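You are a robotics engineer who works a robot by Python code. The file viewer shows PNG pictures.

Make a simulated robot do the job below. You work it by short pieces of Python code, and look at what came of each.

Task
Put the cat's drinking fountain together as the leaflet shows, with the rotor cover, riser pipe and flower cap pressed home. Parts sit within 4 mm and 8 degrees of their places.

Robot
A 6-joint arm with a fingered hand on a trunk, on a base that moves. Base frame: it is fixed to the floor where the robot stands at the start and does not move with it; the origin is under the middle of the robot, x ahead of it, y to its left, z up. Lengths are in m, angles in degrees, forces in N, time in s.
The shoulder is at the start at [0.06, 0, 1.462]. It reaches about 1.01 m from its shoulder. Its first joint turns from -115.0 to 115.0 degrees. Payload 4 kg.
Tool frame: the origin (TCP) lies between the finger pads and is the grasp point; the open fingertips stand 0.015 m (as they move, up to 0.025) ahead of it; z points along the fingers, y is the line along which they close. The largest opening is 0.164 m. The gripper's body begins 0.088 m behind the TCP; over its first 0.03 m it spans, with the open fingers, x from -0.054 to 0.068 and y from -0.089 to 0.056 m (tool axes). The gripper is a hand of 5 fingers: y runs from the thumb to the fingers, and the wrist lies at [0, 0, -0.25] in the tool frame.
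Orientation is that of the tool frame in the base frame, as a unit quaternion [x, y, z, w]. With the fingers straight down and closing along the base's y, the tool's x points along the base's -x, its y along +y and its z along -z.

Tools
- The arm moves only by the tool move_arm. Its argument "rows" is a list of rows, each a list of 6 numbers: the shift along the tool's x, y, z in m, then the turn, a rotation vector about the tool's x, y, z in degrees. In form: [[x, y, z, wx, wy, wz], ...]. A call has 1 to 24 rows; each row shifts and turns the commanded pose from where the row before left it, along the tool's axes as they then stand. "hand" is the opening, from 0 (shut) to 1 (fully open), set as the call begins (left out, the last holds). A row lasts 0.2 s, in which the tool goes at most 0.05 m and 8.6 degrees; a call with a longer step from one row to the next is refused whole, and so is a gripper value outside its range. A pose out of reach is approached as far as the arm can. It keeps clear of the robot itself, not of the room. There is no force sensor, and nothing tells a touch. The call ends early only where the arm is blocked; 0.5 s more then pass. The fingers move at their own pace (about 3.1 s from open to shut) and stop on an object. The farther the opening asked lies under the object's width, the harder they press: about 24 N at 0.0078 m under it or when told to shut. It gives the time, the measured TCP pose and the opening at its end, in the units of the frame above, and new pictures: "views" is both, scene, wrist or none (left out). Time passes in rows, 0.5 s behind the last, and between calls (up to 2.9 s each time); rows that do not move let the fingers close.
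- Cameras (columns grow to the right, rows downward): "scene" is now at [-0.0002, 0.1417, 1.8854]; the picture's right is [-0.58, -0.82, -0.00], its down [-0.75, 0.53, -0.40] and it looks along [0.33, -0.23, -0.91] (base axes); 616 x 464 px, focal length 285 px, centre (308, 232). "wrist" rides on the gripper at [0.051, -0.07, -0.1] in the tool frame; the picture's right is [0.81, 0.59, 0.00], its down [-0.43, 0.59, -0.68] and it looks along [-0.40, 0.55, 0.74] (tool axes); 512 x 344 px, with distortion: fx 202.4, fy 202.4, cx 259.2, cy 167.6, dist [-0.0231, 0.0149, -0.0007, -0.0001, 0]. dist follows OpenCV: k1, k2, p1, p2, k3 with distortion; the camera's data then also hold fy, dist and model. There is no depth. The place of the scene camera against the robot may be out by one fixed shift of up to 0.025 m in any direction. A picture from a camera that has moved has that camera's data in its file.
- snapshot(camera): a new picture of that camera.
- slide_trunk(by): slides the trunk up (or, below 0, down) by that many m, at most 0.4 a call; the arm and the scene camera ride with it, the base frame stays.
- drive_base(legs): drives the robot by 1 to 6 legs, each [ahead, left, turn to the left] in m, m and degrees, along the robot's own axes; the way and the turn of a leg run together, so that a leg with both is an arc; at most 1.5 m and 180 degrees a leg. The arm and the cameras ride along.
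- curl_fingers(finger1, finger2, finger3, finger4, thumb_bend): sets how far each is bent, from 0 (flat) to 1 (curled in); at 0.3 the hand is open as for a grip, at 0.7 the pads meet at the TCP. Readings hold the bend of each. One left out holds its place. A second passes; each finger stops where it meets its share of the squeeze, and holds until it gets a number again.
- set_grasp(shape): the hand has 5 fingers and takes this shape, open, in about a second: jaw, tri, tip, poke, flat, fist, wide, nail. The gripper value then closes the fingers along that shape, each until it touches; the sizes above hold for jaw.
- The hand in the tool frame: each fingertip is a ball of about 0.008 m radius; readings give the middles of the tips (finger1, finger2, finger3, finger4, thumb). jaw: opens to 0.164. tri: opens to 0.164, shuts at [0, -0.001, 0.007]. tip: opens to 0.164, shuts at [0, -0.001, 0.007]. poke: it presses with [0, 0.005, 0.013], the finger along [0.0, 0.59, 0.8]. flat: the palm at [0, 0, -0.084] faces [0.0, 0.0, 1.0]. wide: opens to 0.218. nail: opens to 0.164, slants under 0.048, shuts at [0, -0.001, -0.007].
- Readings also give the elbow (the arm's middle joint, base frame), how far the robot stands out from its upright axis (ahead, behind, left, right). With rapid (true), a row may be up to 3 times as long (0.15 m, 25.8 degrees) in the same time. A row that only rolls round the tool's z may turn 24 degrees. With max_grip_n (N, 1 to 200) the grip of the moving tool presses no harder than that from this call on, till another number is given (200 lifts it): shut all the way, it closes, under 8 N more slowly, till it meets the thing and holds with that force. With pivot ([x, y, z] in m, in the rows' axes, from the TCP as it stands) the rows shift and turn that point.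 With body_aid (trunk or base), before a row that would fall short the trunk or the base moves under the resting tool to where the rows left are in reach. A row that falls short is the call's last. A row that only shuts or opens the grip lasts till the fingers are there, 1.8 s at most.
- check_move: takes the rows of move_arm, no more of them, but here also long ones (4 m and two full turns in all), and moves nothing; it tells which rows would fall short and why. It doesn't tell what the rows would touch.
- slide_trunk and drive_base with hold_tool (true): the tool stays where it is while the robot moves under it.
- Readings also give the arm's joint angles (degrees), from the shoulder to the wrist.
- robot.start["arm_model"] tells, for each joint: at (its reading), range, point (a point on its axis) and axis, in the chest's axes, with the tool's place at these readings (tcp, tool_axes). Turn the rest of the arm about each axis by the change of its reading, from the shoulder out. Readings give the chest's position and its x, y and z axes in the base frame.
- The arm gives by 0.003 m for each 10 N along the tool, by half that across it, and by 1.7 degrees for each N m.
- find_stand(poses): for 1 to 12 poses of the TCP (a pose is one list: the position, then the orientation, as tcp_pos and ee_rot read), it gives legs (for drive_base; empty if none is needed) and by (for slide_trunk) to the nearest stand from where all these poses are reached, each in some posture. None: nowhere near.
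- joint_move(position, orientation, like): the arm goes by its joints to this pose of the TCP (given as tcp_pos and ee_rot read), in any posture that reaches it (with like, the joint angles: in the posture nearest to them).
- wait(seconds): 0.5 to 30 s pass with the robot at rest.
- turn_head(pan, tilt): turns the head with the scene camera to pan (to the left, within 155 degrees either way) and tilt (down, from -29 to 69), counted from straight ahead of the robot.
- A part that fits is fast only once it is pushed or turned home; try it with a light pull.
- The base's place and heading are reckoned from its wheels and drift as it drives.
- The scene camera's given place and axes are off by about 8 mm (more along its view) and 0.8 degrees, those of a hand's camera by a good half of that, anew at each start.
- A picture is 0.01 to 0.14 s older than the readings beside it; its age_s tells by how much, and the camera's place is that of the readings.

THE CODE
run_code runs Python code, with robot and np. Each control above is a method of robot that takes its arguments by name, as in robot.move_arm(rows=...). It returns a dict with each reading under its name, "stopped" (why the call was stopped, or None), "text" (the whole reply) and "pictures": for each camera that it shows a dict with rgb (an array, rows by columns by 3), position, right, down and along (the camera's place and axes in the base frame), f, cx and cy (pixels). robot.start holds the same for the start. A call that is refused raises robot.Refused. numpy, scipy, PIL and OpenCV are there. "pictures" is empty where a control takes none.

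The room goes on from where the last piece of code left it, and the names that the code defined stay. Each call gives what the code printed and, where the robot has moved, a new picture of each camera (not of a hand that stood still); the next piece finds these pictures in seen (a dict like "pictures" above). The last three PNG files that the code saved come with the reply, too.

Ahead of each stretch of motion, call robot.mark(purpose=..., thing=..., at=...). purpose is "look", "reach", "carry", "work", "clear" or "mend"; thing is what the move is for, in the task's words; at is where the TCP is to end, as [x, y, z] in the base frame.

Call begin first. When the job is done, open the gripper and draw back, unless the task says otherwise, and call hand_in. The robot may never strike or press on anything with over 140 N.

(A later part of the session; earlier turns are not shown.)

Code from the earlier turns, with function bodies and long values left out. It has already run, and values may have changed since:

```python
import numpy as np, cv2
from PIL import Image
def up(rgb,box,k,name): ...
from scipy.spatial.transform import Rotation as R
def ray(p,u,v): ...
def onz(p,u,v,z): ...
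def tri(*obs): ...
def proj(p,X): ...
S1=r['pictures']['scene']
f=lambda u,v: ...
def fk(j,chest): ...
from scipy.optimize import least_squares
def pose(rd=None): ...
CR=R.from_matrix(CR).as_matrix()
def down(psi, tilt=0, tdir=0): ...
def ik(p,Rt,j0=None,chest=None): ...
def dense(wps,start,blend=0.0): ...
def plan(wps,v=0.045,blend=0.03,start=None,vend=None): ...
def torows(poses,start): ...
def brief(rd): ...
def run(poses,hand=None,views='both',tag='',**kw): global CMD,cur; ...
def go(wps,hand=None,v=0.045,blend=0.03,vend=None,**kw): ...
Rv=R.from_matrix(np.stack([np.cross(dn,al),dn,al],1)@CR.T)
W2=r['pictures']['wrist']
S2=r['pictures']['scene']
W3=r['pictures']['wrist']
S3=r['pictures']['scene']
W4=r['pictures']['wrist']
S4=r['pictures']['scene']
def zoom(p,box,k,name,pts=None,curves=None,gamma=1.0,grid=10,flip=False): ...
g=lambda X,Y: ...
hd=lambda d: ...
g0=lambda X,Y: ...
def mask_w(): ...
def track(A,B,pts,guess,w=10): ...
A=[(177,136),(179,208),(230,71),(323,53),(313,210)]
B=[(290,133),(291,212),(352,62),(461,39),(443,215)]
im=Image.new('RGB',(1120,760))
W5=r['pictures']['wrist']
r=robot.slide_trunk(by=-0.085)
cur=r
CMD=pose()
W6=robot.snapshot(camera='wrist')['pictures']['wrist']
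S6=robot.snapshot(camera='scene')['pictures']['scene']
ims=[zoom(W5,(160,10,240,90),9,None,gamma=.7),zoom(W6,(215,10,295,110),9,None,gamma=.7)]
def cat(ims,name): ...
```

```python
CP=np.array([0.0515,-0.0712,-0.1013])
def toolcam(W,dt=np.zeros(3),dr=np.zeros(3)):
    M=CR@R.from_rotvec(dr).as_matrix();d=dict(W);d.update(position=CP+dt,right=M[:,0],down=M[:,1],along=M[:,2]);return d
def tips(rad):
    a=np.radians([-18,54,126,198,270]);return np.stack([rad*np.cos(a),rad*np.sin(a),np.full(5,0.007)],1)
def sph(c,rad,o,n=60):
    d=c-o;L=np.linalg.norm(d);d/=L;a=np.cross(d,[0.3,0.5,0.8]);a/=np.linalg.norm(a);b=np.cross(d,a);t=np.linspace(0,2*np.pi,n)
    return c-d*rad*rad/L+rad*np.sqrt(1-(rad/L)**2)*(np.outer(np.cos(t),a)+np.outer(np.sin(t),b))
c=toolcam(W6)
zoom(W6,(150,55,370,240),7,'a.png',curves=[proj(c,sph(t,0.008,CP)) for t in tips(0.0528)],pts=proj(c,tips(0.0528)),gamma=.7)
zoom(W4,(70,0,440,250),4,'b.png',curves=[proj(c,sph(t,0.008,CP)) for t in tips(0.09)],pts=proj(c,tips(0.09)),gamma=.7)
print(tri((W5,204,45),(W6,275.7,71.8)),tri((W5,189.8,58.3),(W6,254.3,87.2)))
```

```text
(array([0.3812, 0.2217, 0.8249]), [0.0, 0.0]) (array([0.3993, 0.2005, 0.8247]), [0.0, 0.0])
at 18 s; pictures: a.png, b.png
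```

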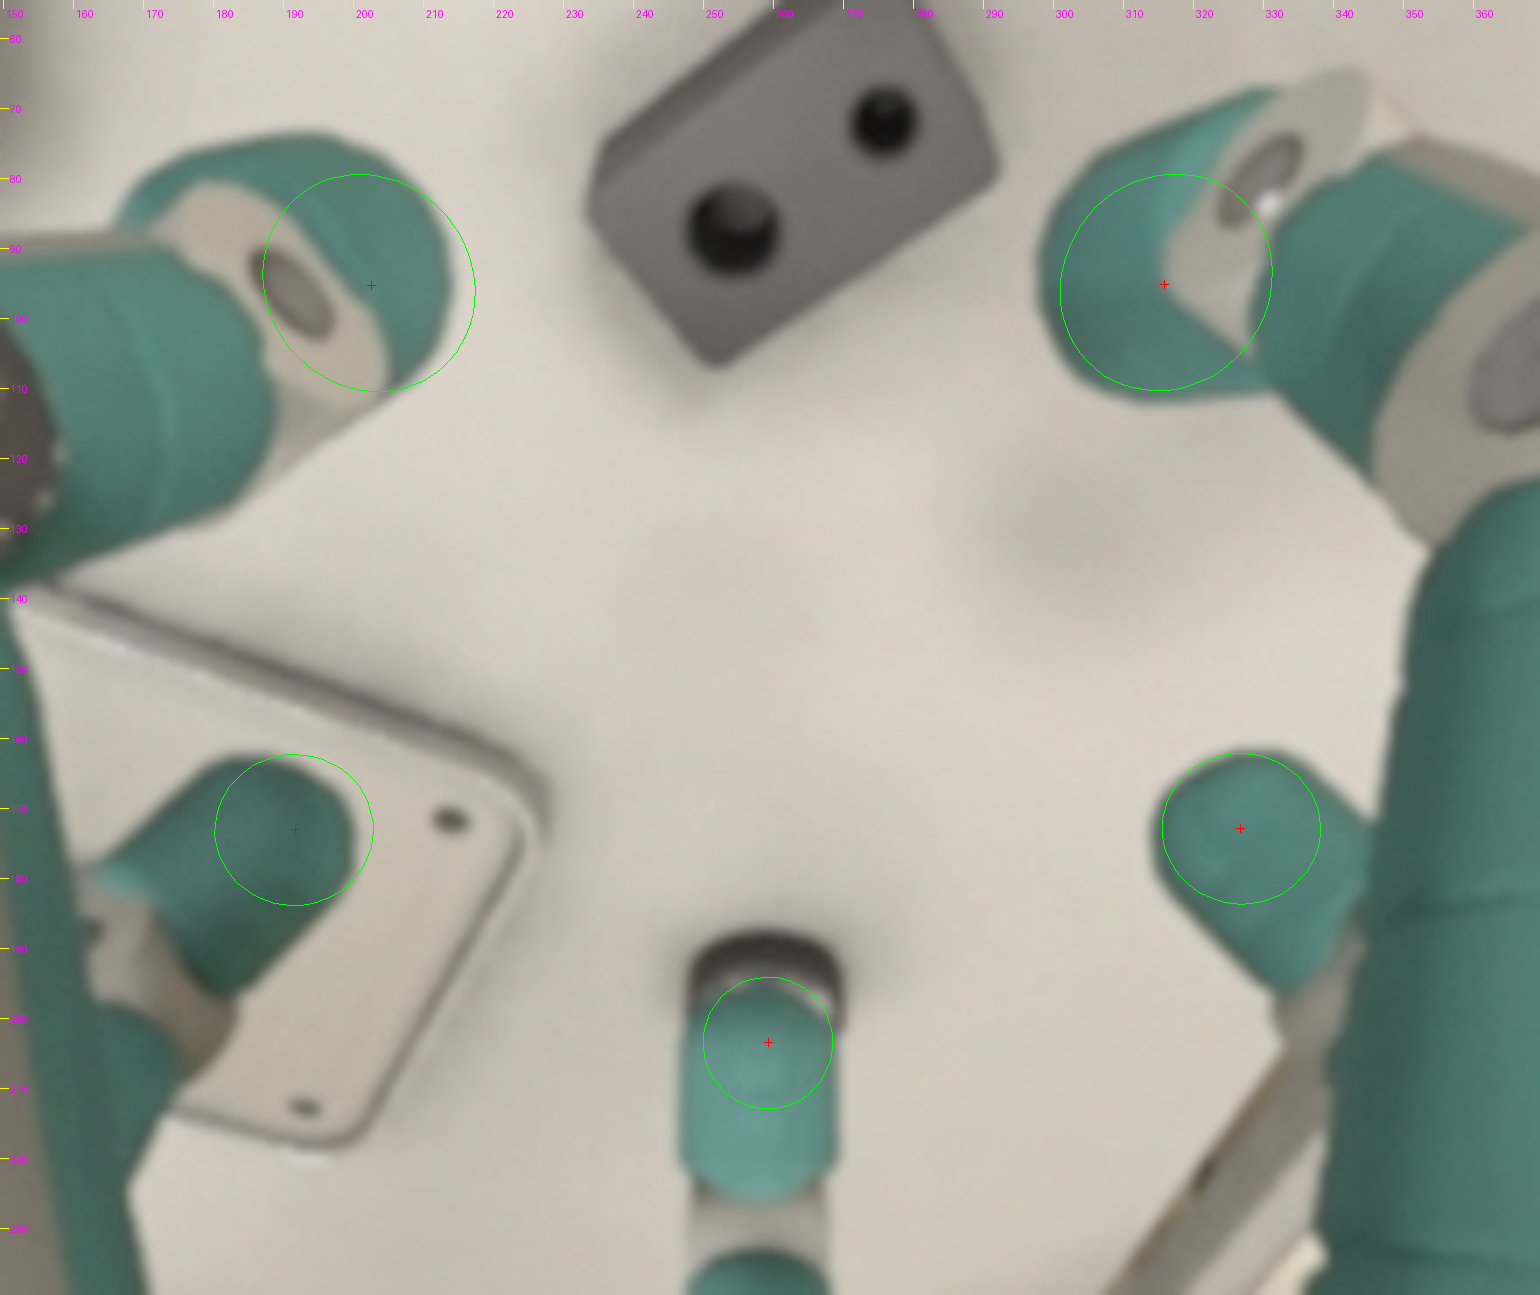

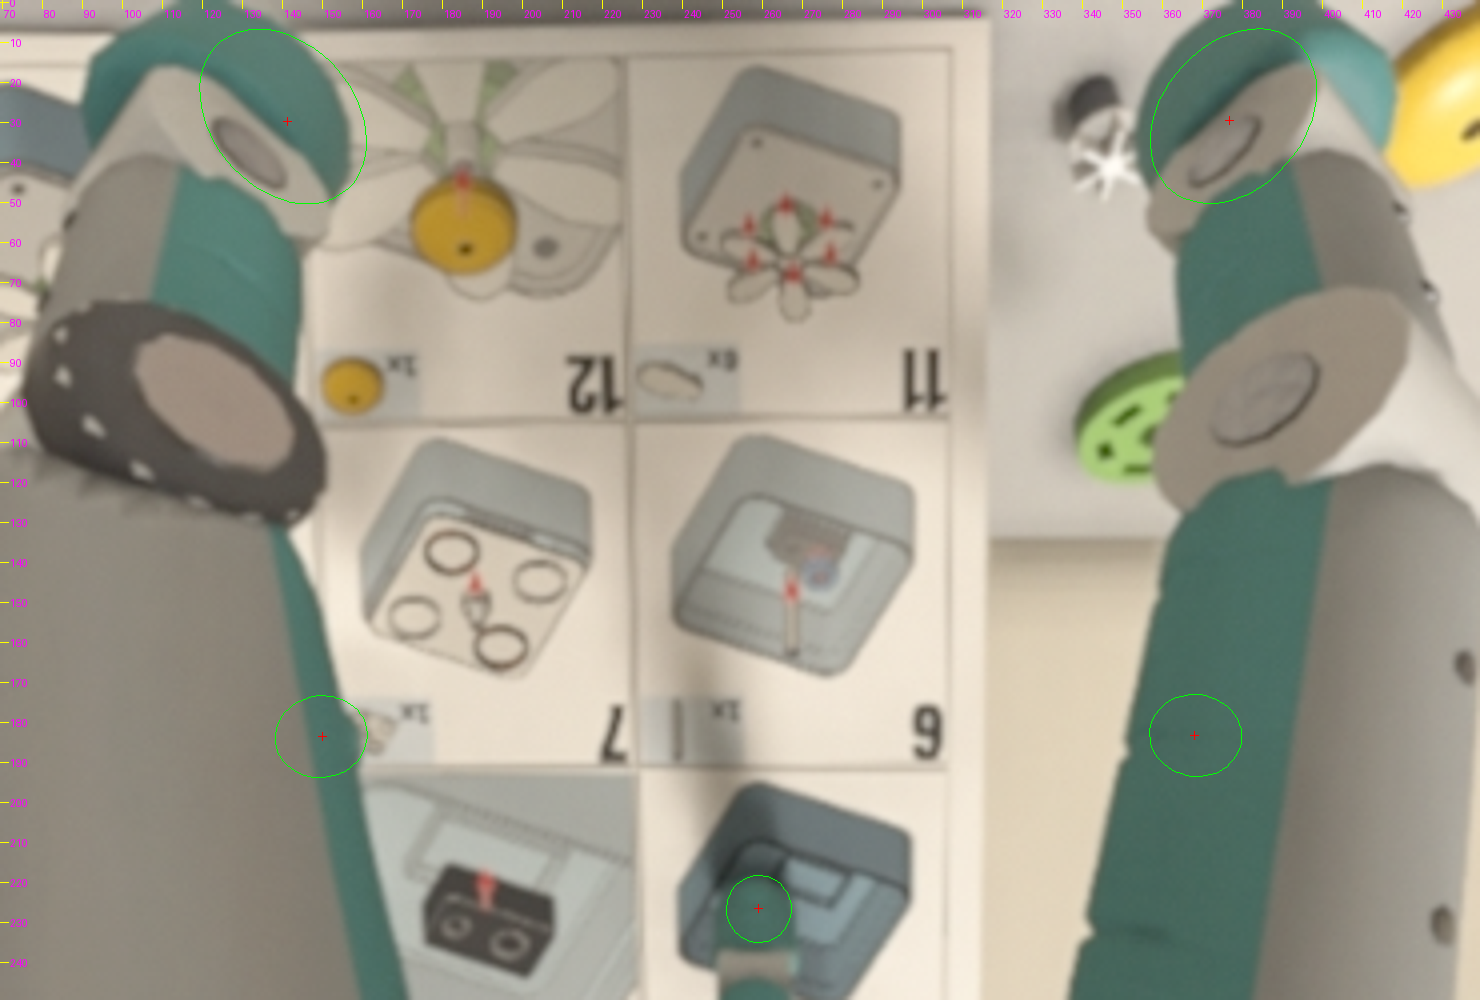

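```python
from scipy.ndimage import map_coordinates, gaussian_filter
def prep(p):
    if '_f' not in p: p['_f']=gaussian_filter(p['rgb'].astype(float),(0.5,0.5,0))
    return p['_f']
def findedge(p,uv,nrm,w,mode=None,thr=2.0):
    im=prep(p);t=np.arange(-w-1,w+1.01,0.25)
    U=uv[:,0,None]+nrm[:,0,None]*t;V=uv[:,1,None]+nrm[:,1,None]*t
    pr=np.stack([map_coordinates(im[...,c],[V,U],order=3 if False else 1,mode='nearest') for c in range(3)],-1)
    pr=gaussian_filter(pr,(0,2,0),mode='nearest');g=np.gradient(pr,0.25,axis=1)
    if mode is None: G=np.linalg.norm(g,axis=2)/np.sqrt(3)
    elif isinstance(mode,str):
        G=gaussian_filter(np.gradient(g.mean(2),0.25,axis=1),(0,2))*(1 if mode=='dark' else -1)*2
    else: G=g@np.array(mode,float)
    G=G*(np.exp(-0.5*(t/(1.5*w))**2))[None]
    k=np.clip(G[:,4:-4].argmax(1)+4,1,len(t)-2);i=np.arange(len(uv));a,b,c=G[i,k-1],G[i,k],G[i,k+1]
    ok=(b>thr)&(b>=a)&(b>=c)&(uv[:,0]>2)&(uv[:,1]>2)&(uv[:,0]<im.shape[1]-3)&(uv[:,1]<im.shape[0]-3)
    off=t[k]+0.25*np.clip(0.5*(a-c)/np.where(np.abs(a-2*b+c)>1e-9,a-2*b+c,1),-1,1)
    return off,ok
def fitm(model,x0,ws=(4,2.5,1.5,1.5),prior=None,scale=None,verbose=True):
    # model(x) -> list of (cam, pts3d, mode, keep)
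    x=np.array(x0,float)
    for w in ws:
        obs=[]
        for cam,P,mode,keep in model(x):
            uv=proj(cam,P);tg=np.gradient(uv,axis=0);n=np.stack([tg[:,1],-tg[:,0]],1);n/=np.linalg.norm(n,axis=1)[:,None]+1e-12
            off,ok=findedge(cam,uv,n,w,mode)
            if keep is not None: ok&=keep(uv) if callable(keep) else keep
            obs.append((uv+n*off[:,None],n,ok))
        def res(y):
            r_=[((proj(c[0],c[1])-e)*n).sum(1)[ok] for c,(e,n,ok) in zip(model(y),obs)]
            if prior is not None: r_.append(prior(y))
            return np.concatenate(r_)
        o=least_squares(res,x,loss='soft_l1',f_scale=0.3,x_scale=scale if scale is not None else 'jac',diff_step=None);x=o.x
    if verbose: print('fit',x,'n',len(o.fun),'med res px',round(float(np.median(np.abs(o.fun))),2))
    return x
def tipmodel(x):
    out=[]
    for W,rad,idx in((W5,0.0528,range(5)),(W6,0.0528,(0,1,3,4)),(W4,0.09,(0,2,4)),(W2,0.09,(0,2,4))):
        prep(W);c=toolcam(W,x[:3],x[3:6])
        for i in idx:
            t=tips(rad)[i];rd=np.r_[t[:2]/rad,0];ax=-rd*0.75+np.array([0,0,0.66])
            t=t+x[7]*np.array([0,0,1.])
            P=sph(t,x[6],c['position'],40);v=(t-CP)/np.linalg.norm(t-CP);a=ax-v*(ax@v);a/=np.linalg.norm(a)
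            P0=sph(tips(rad)[i],0.008,CP,40)
            keep=((P0-tips(rad)[i])@a>0.003)
            if rad>0.08 and i!=2: keep&=((P0-tips(rad)[i])@-rd>0.003)
            out.append((c,P,None,keep))
    return out
xc=fitm(tipmodel,[0.0015,0.001,0,0,0,0,0.008,0],prior=lambda x:np.r_[x[:3]/0.004,x[3:6]/0.008,(x[6]-0.008)/0.0003,x[7]/0.0005]*1.0)
print(np.degrees(xc[3:6]))
m=tipmodel(xc)
zoom(W5,(150,55,370,240),6,'a.png',curves=[proj(c,P[k]) for c,P,_,k in m[:5]],gamma=.7)
```

```text
fit [ 0.0013  0.0009  0.0004  0.0032 -0.0008  0.0051  0.0082 -0.    ] n 216 med res px 0.38
[ 0.1821 -0.0461  0.2897]
at 18 s; pictures: a.png
```

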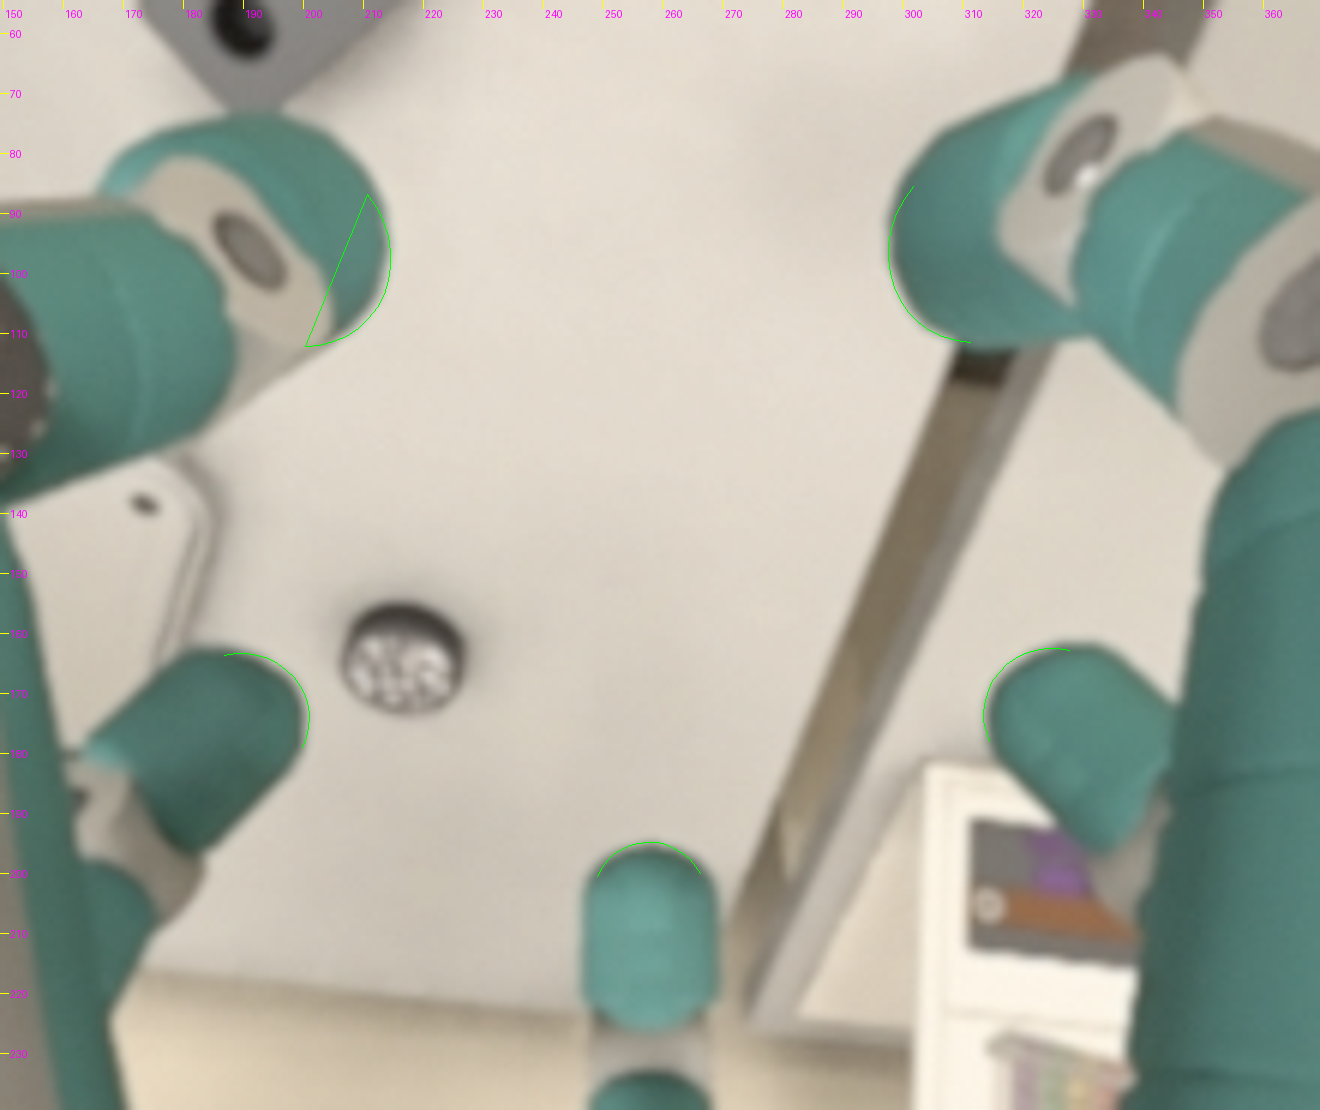

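```python
CAL=xc[:6].copy()
def cam(W,cal=None):
    cal=CAL if cal is None else cal
    prep(W);M=np.stack([W['right'],W['down'],W['along']],1);Rt=M@CR.T
    M2=M@R.from_rotvec(cal[3:6]).as_matrix();d=dict(W);d.update(position=W['position']+Rt@cal[:3],right=M2[:,0],down=M2[:,1],along=M2[:,2]);return d
def toolof(W):
    M=np.stack([W['right'],W['down'],W['along']],1);Q=R.from_matrix(M@CR.T);return W['position']-Q.apply(CP),Q
def circ(c,rad,n=48,a0=0,a1=360):
    t=np.radians(np.linspace(a0,a1,n));return np.array(c)+rad*np.stack([np.cos(t),np.sin(t),0*t],1)
def rz(a): return R.from_euler('z',a,degrees=True)
def seg(a,b,n=20,m=0.12):
    t=np.linspace(m,1-m,n)[:,None];return np.array(a)*(1-t)+np.array(b)*t
def rect(c,yaw,hx,hy): return np.array(c)+rz(yaw).apply([[hx,hy,0],[-hx,hy,0],[-hx,-hy,0],[hx,-hy,0]])
def facing(a,b,c,o):
    m=(a+b)/2;return (m-c)[:2]@(o-m)[:2]>0
def pumpmodel(x,Ws=None):
    cx,cy,zt,yaw,hx,hy,zb,d1,d2,r1,r2=x;out=[]
    for W in (Ws or(W5,W6)):
        c=cam(W);C=np.array([cx,cy,zt]);t=rect(C,yaw,hx,hy);b=rect([cx,cy,zb],yaw,hx,hy)
        for i in range(4):
            out.append((c,seg(t[i],t[(i+1)%4]),None,None))
            t0=rect([0.39,0.211,0.825],-49.5,.028,.018);m=(t0[i]+t0[(i+1)%4])/2;nn=(m-[0.39,0.211,0.825]);nn/=np.linalg.norm(nn)
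            if nn@(c['position']-m)>0.035: out.append((c,seg(b[i],b[(i+1)%4]),None,None))
        e=rz(yaw).apply([1,0,0])
        out+= [(c,circ(C+e*d1,r1),None,None),(c,circ(C-e*d2,r2),None,None)]
    return out
xp=fitm(pumpmodel,[0.3915,0.2122,0.825,-49.5,0.028,0.018,0.80,0.014,0.014,0.0065,0.005],ws=(3,2,1.5,1.5))
def show(model,x,cams,boxes,k,name='a.png',gamma=.7):
    m=model(x);cat([zoom(W,b,k,None,gamma=gamma,curves=[proj(c,P) for c,P,_,_ in m if c['rgb'] is W['rgb']]) for W,b in zip(cams,boxes)],name)
show(pumpmodel,xp,(W5,W6),((160,10,240,90),(215,30,305,115)),8)
zoom(S6,(255,262,355,345),12,'b.png',gamma=.7)
```

```text
fit [  0.3911   0.2111   0.8247 -49.9216   0.0292   0.0179   0.8007   0.0111
   0.0166   0.0073   0.0049] n 391 med res px 0.13
at 18 s; pictures: a.png, b.png
```

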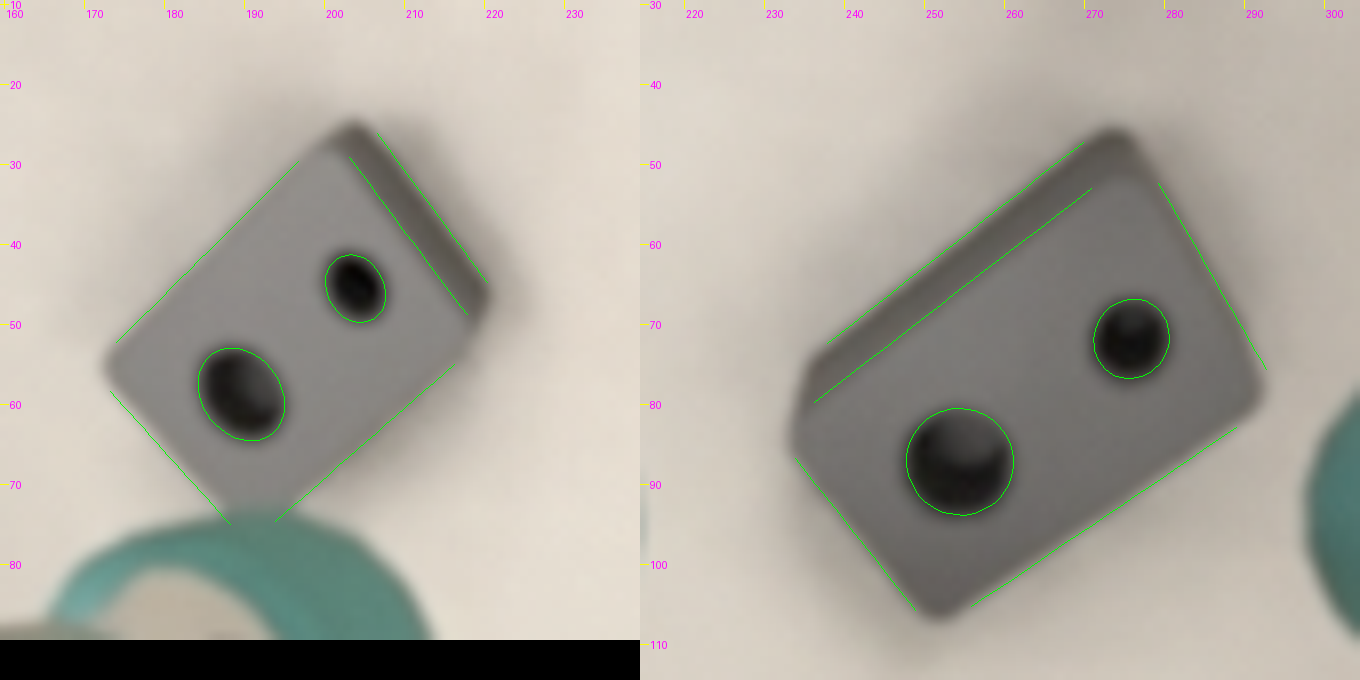

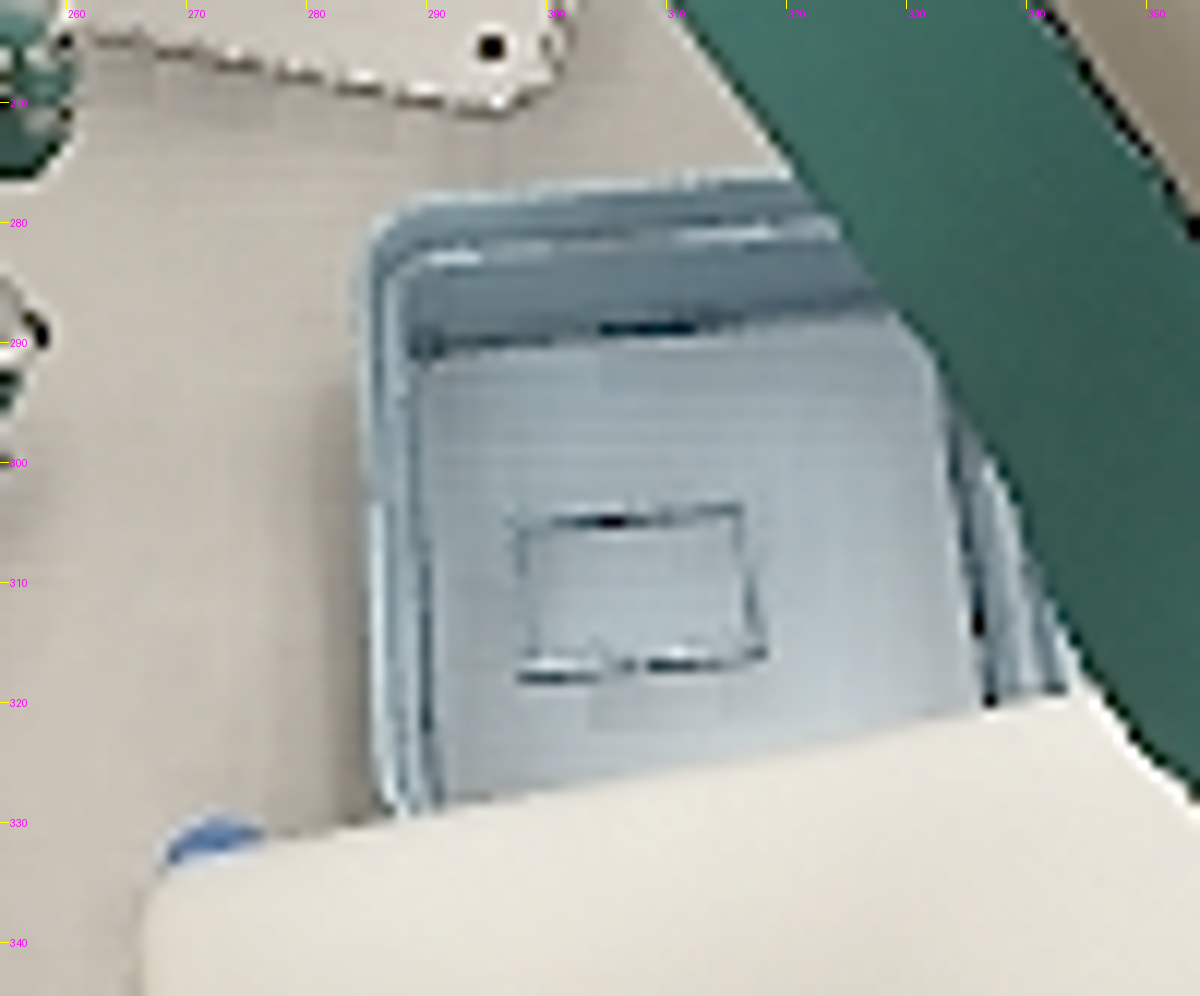

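```python
ZT=0.8005
def meas(rd=None):
    rd=rd or cur;p,Q=pose(rd)
    W=rd['pictures'].get('wrist') if rd.get('pictures') else None
    if W is not None:
        p2,Q2=toolof(W);return (p+p2)/2,Q2
    return p,Q
def sync(gain=0.5):
    global CMD
    p,Q=meas();CMD=(CMD[0]+gain*(p-CMD[0]),R.from_rotvec(gain*(Q*CMD[1].inv()).as_rotvec())*CMD[1])
def grip(h,n=1,f=None,views='both',tag=''):
    kw={} if f is None else dict(max_grip_n=f)
    r=run([CMD]*n,hand=h,views=views,tag=tag,**kw);print('bend',r['bend'],'tips r',np.round(np.linalg.norm(np.array(r['fingertips'])[:,:2],axis=1)*1000,1),'z',np.round(np.array(r['fingertips'])[:,2]*1000,1));return r
print(toolof(W6)[0],CMD[0],np.degrees((toolof(W6)[1]*CMD[1].inv()).as_rotvec()))
CMD=((toolof(W6)[0]+CMD[0])/2,toolof(W6)[1])
robot.mark(purpose="reach",thing="pump body",at=[0.391,0.211,0.825])
Qp=down(-49.9)
r=go([([0.3911,0.2111,0.87],Qp),([0.3911,0.2111,0.825],Qp)],v=0.035,vend=0.008,tag='pump down')
W7=r['pictures']['wrist'];print(toolof(W7)[0]-CMD[0])
print(fitm(lambda x:pumpmodel(np.r_[x,xp[4:]],(W7,)),xp[:4]))
show(lambda x:pumpmodel(x,(W7,)),xp,(W7,),((170,70,350,240),),6)
```

```text
[0.4014 0.206  0.9471] [0.4021 0.2033 0.9484] [-0.0337 -0.1988  0.0756]
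t 20.0 tcp [0.3897 0.2111 0.8231] err mm [-1.4  0.  -1.9] rot err [ 0.3  0.  -0.3] w 0.0902 j [-42.4, 56.8, 0.0, 110.3, 1.1, 12.7, 1.3] chest z 1.3004 stopped None
[0.0003 0.0013 0.0004]
fit [  0.393    0.2118   0.824  -40.9393] n 128 med res px 0.35
[  0.393    0.2118   0.824  -40.9393]
at 20 s; pictures: scene, wrist, a.png
```

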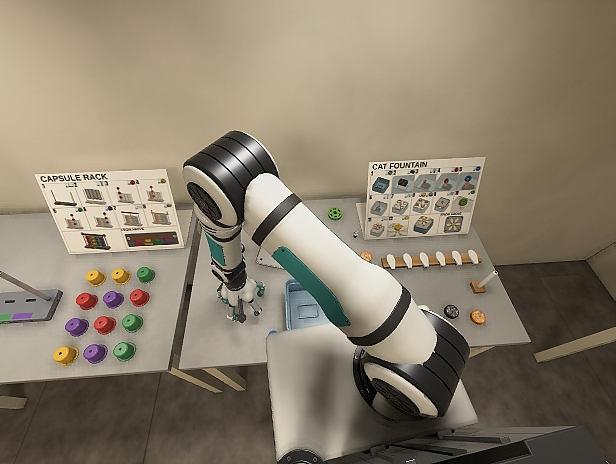

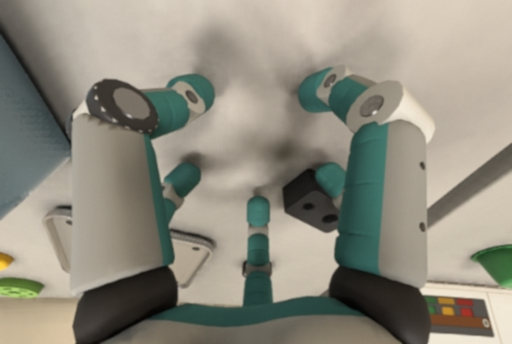

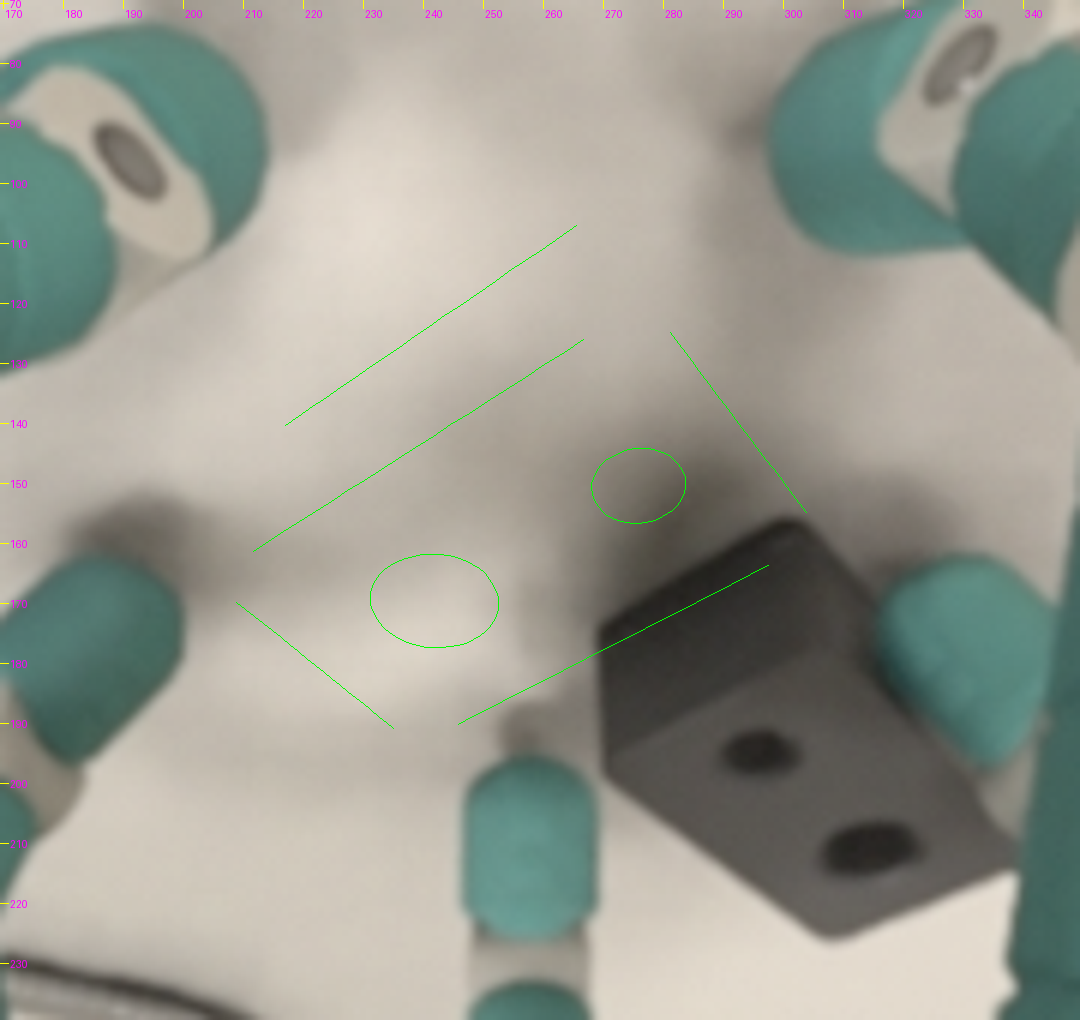

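```python
st=((toolof(W6)[0]+np.array([0.4021,0.2033,0.9484]))/2,toolof(W6)[1])
pl=plan([([0.3911,0.2111,0.87],Qp),([0.3911,0.2111,0.825],Qp)],0.035,0.03,start=st,vend=0.008)
for row,pp in zip(torows(pl,st),pl): print(np.round(row,4),pp[0])
print(r['text'])
S7=r['pictures']['scene']
cat([zoom(S,(200,240,300,340),7,None,gamma=.7) for S in(S6,S7)],'a.png')
```

```text
[ 0.0026 -0.0009  0.0161  0.071   0.0676  0.1708] [0.3996 0.206  0.9316]
[ 0.0051 -0.0018  0.0323  0.1378  0.1311  0.3314] [0.3951 0.2087 0.8993]
[ 0.0036 -0.0013  0.0325  0.0972  0.0925  0.2337] [0.3919 0.2106 0.8668]
[ 0.0009 -0.0003  0.0216  0.024   0.0229  0.0578] [0.3911 0.2111 0.8452]
[0.     0.     0.0127 0.     0.     0.    ] [0.3911 0.2111 0.8325]
[ 0.     -0.      0.0075  0.      0.     -0.    ] [0.3911 0.2111 0.825 ]
time: 20.0
tcp_pos: [0.3897, 0.2111, 0.8231]
ee_rot: [0.424, 0.906, 0.002, -0.001]
width: 0.0902
shape: jaw
bend: [0.48, 0.48, 0.48, 0.48, 0.48]
fingertips: [[0.05, -0.0165, 0.0067], [0.032, 0.044, 0.0071], [-0.0311, 0.0429, 0.0063], [-0.0502, -0.0163, 0.0066], [0.0004, -0.0535, 0.0072]]
joint angles: [-42.4, 56.8, 0.0, 110.3, 1.1, 12.7, 1.3]
elbow: [0.2933, 0.121, 1.4613]
joints allow a turn about the tool's z of: [170.0, -170.0]
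trunk travel left (down, up): [-0.828, 0.162]
robot x, y, heading: [0.0003, -0.0928, 0.1]
stands out: [0.474, 0.308, 0.388, 0.308]
chest position: [0.0011, -0.0876, 1.3004]
chest axes: [[1.0, -0.0011, -0.0012], [0.0011, 1.0, -0.0024], [0.0012, 0.0024, 1.0]]
head pan, tilt: [-10.0, 55.1]
at 20 s; pictures: a.png
```

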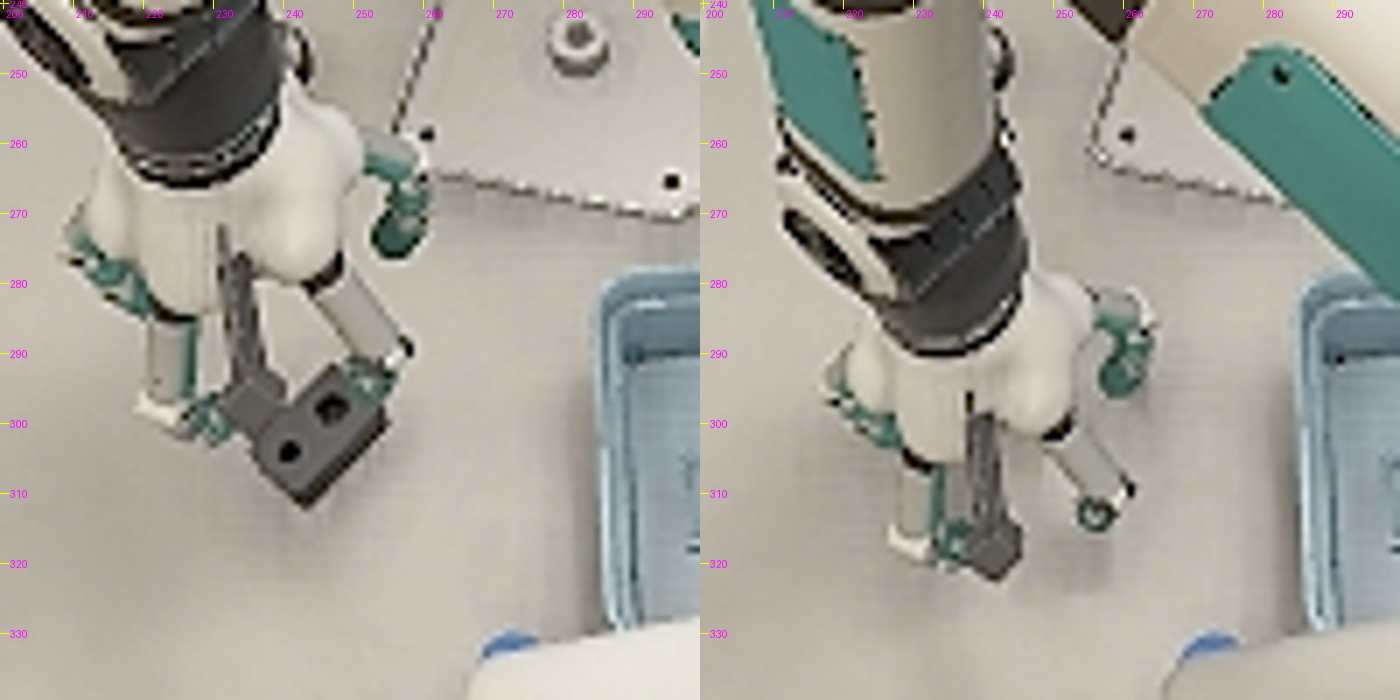

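```python
W7b=robot.snapshot(camera='wrist')['pictures']['wrist']
c7=cam(W7b)
h=lambda X,Y:(170+X/6-.5,70+Y/6-.5)
b_=onz(c7,*h(872,850),0.8247);s_=onz(c7,*h(762,752),0.8247);print(b_,s_,hd(b_-s_),np.linalg.norm(b_-s_))
PG=xp[4:].copy()
def pump2(x,Ws):
    cx,cy,zt,yaw=x[:4];hx,hy,zb,d1,d2,r1,r2=PG;out=[]
    for W in Ws:
        c=cam(W);C=np.array([cx,cy,zt]);t=rect(C,yaw,hx,hy);b=rect([cx,cy,zt-0.024],yaw,hx,hy)
        for i in range(4):
            out.append((c,seg(t[i],t[(i+1)%4]),None,None))
            m=(t[i]+t[(i+1)%4])/2;nn=(m-C)/np.linalg.norm(m-C)
            out.append((c,seg(b[i],b[(i+1)%4]),None,np.full(20,nn@(c['position']-m)>0.035)))
        e=rz(yaw).apply([1,0,0])
        out+= [(c,circ(C+e*d1,r1),None,None),(c,circ(C-e*d2,r2),None,None)]
    return out
e=(b_-s_)/np.linalg.norm(b_-s_);c0=s_+e*0.0166
x2=fitm(lambda x:pump2(x,(W7b,)),[c0[0],c0[1],0.8247,hd(e)],prior=lambda x:np.array([(x[2]-0.8247)/0.0005]))
show(lambda x:pump2(x,(W7b,)),x2,(W7b,),((250,140,360,245),),9)
print('in tool',pose()[1].inv().apply(x2[:3]-pose()[0]))
```

```text
[0.4431 0.264  0.8247] [0.4226 0.2444 0.8247] 43.88932671585149 0.028364974794426595
fit [ 0.4376  0.2581  0.8247 39.2322] n 100 med res px 0.68
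in tool [ 0.0054  0.0669 -0.0014]
at 20 s; pictures: a.png
```

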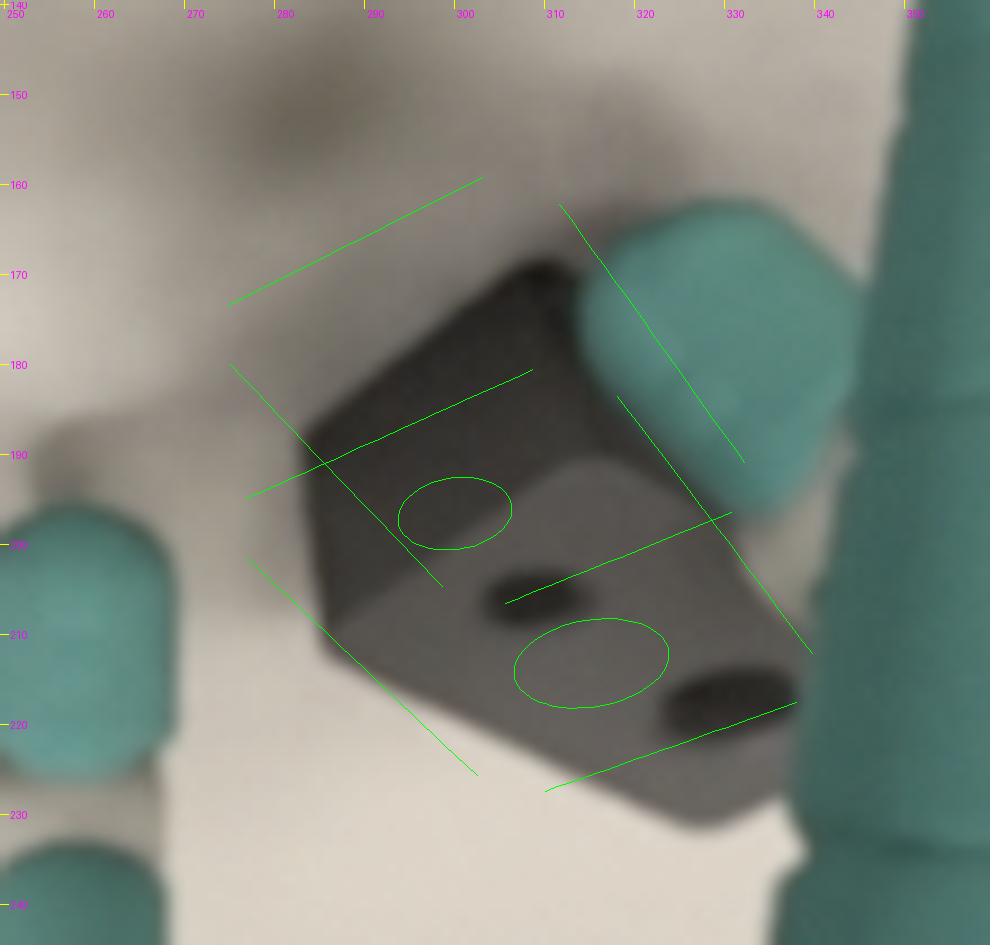

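```python
h=lambda X,Y:(250+X/9-.5,140+Y/9-.5)
b_=onz(c7,*h(735,703),0.8247);s_=onz(c7,*h(535,598),0.8247);print(b_,s_,hd(b_-s_),np.linalg.norm(b_-s_))
e=(b_-s_)/np.linalg.norm(b_-s_);c0=s_+e*0.0166
x2=fitm(lambda x:pump2(x,(W7b,)),[c0[0],c0[1],0.8247,hd(e)],prior=lambda x:np.array([(x[2]-0.8247)/0.0005]))
show(lambda x:pump2(x,(W7b,)),x2,(W7b,),((250,140,360,245),),9)
print('in tool',pose()[1].inv().apply(x2[:3]-pose()[0]))
q=robot.snapshot(camera='wrist');W7c=q['pictures']['wrist'];print(q['text'],np.abs(W7c['rgb'][150:240,270:340].astype(int)-W7b['rgb'][150:240,270:340]).mean())
```

```text
[0.4519 0.281  0.8247] [0.4361 0.2573 0.8247] 56.33791089615935 0.028422350609637024
fit [ 0.446   0.2711  0.8248 55.8339] n 180 med res px 0.33
in tool [ 0.01    0.0817 -0.0014]
taken 1.420952380952381
at 20 s; pictures: a.png
```

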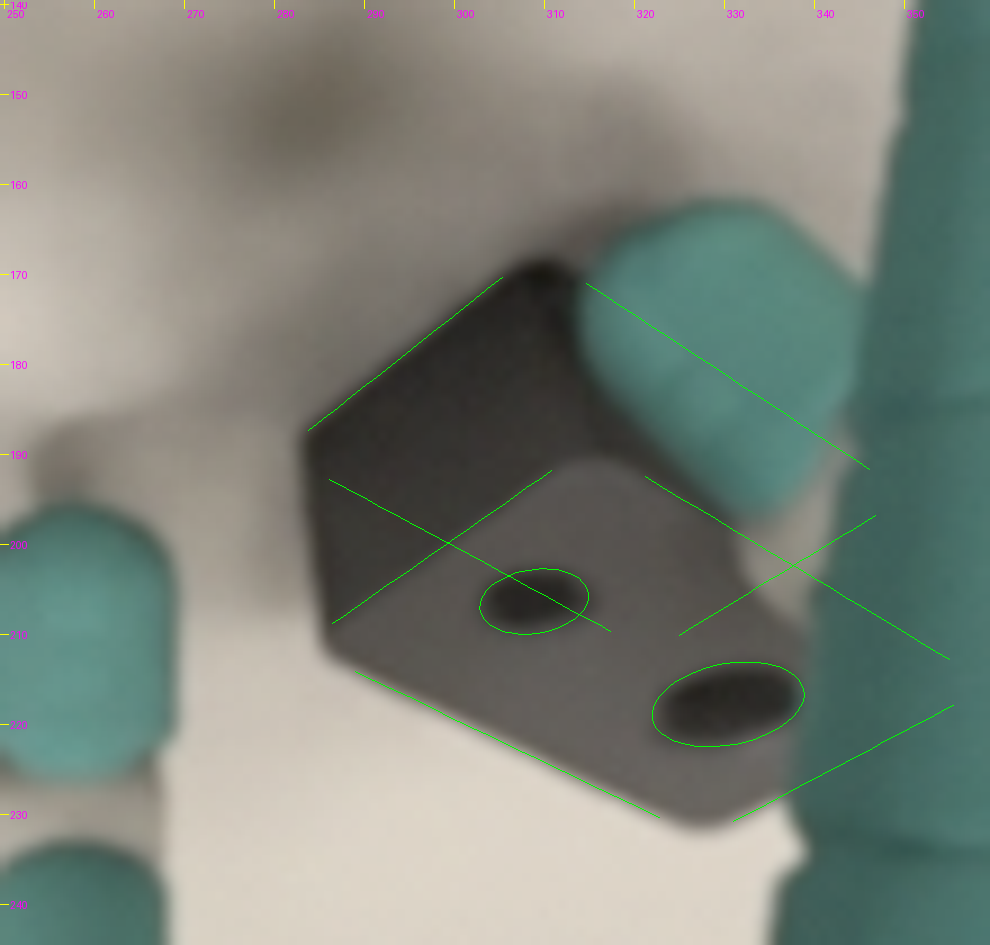

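```python
robot.mark(purpose="mend",thing="pump body",at=[0.446,0.271,0.865])
Qp=down(-124.2)
r=go([([0.389,0.209,0.875],down(-49.9)),([0.446,0.2711,0.88],Qp),([0.446,0.2711,0.862],Qp)],blend=0.02,tag='pump hover')
W8=r['pictures']['wrist'];print(toolof(W8)[0]-CMD[0])
x3=fitm(lambda x:pump2(x,(W8,)),x2,prior=lambda x:np.array([(x[2]-0.8247)/0.0005]))
show(lambda x:pump2(x,(W8,)),x3,(W8,),((190,60,330,190),),7)
```

```text
t 23.2 tcp [0.4457 0.2708 0.8597] err mm [-0.3 -0.3 -2.3] rot err [-0.   0.5  0.1] w 0.09 j [-43.1, 56.9, 0.0, 97.4, 0.8, 25.9, 76.4] chest z 1.2996 stopped None
[-0.0006 -0.0018 -0.0004]
fit [ 0.4468  0.2731  0.8247 56.1891] n 100 med res px 0.29
at 23 s; pictures: scene, wrist, a.png
```

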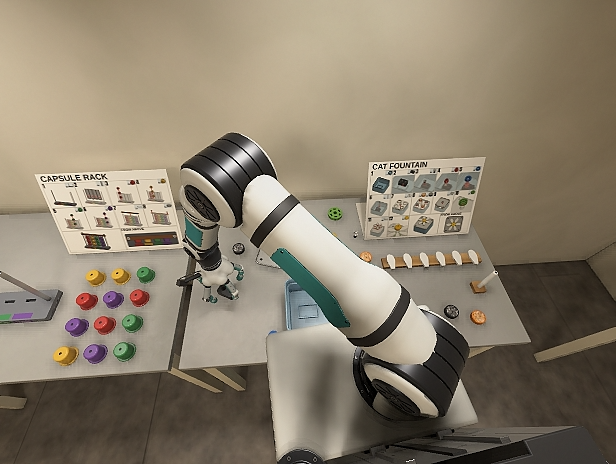

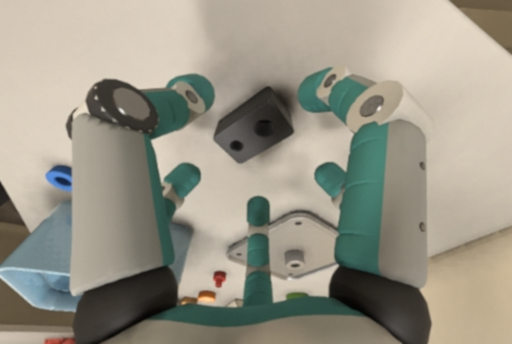

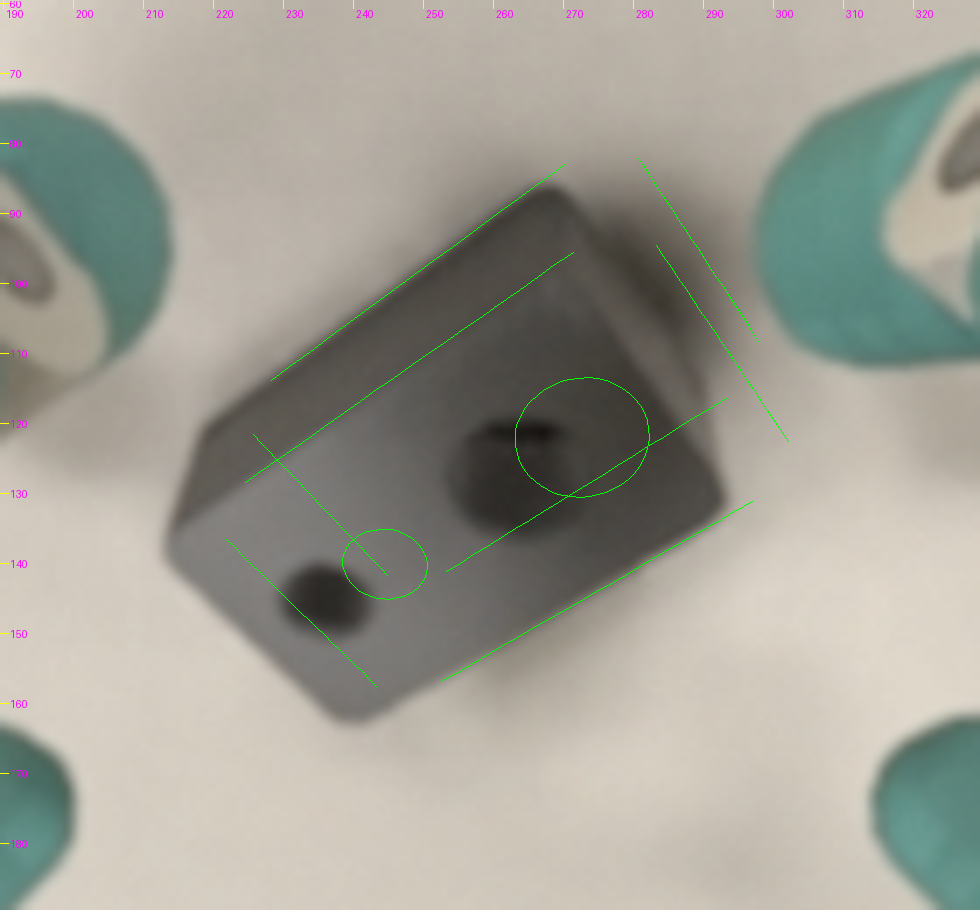

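```python
h8=lambda X,Y:(190+X/7-.5,60+Y/7-.5)
c8=cam(W8)
B_=tri((c7,*h(735,703)),(c8,*h8(513,481)));S_=tri((c7,*h(535,598)),(c8,*h8(325,599)));print(B_,S_,np.linalg.norm(B_[0]-S_[0]))
def pump3(x,Ws,geo=None):
    cx,cy,zt,yaw=x[:4];hx,hy,H,d1,d2,r1,r2=x[4:] if geo is None else geo;out=[]
    for W in Ws:
        c=cam(W);C=np.array([cx,cy,zt]);t=rect(C,yaw,hx,hy);b=rect([cx,cy,zt-H],yaw,hx,hy)
        for i in range(4):
            out.append((c,seg(t[i],t[(i+1)%4]),None,None))
            m=(t[i]+t[(i+1)%4])/2;nn=(m-C)/np.linalg.norm(m-C)
            out.append((c,seg(b[i],b[(i+1)%4]),None,np.full(20,nn@(c['position']-m)>0.03)))
        e=rz(yaw).apply([1,0,0])
        out+= [(c,circ(C+e*d1,r1),None,None),(c,circ(C-e*d2,r2),None,None)]
    return out
e=(B_[0]-S_[0]);e/=np.linalg.norm(e);c0=S_[0]+e*0.0163
x3=fitm(lambda x:pump3(x,(W7b,W8)),[*c0,hd(e),0.0285,0.0175,0.024,0.011,0.0163,0.007,0.0048])
show(lambda x:pump3(x,(W7b,W8)),x3,(W7b,W8),((270,150,350,245),(200,70,310,175)),8)
```

```text
(array([0.4464, 0.2778, 0.8289]), [0.0005, 0.0005]) (array([0.4316, 0.2553, 0.8285]), [0.0004, 0.0004]) 0.026933547951319362
fit [ 0.4413  0.2689  0.8287 55.9749  0.0282  0.0171  0.0242  0.01    0.0168
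  0.007   0.0048] n 371 med res px 0.22
at 23 s; pictures: a.png
```

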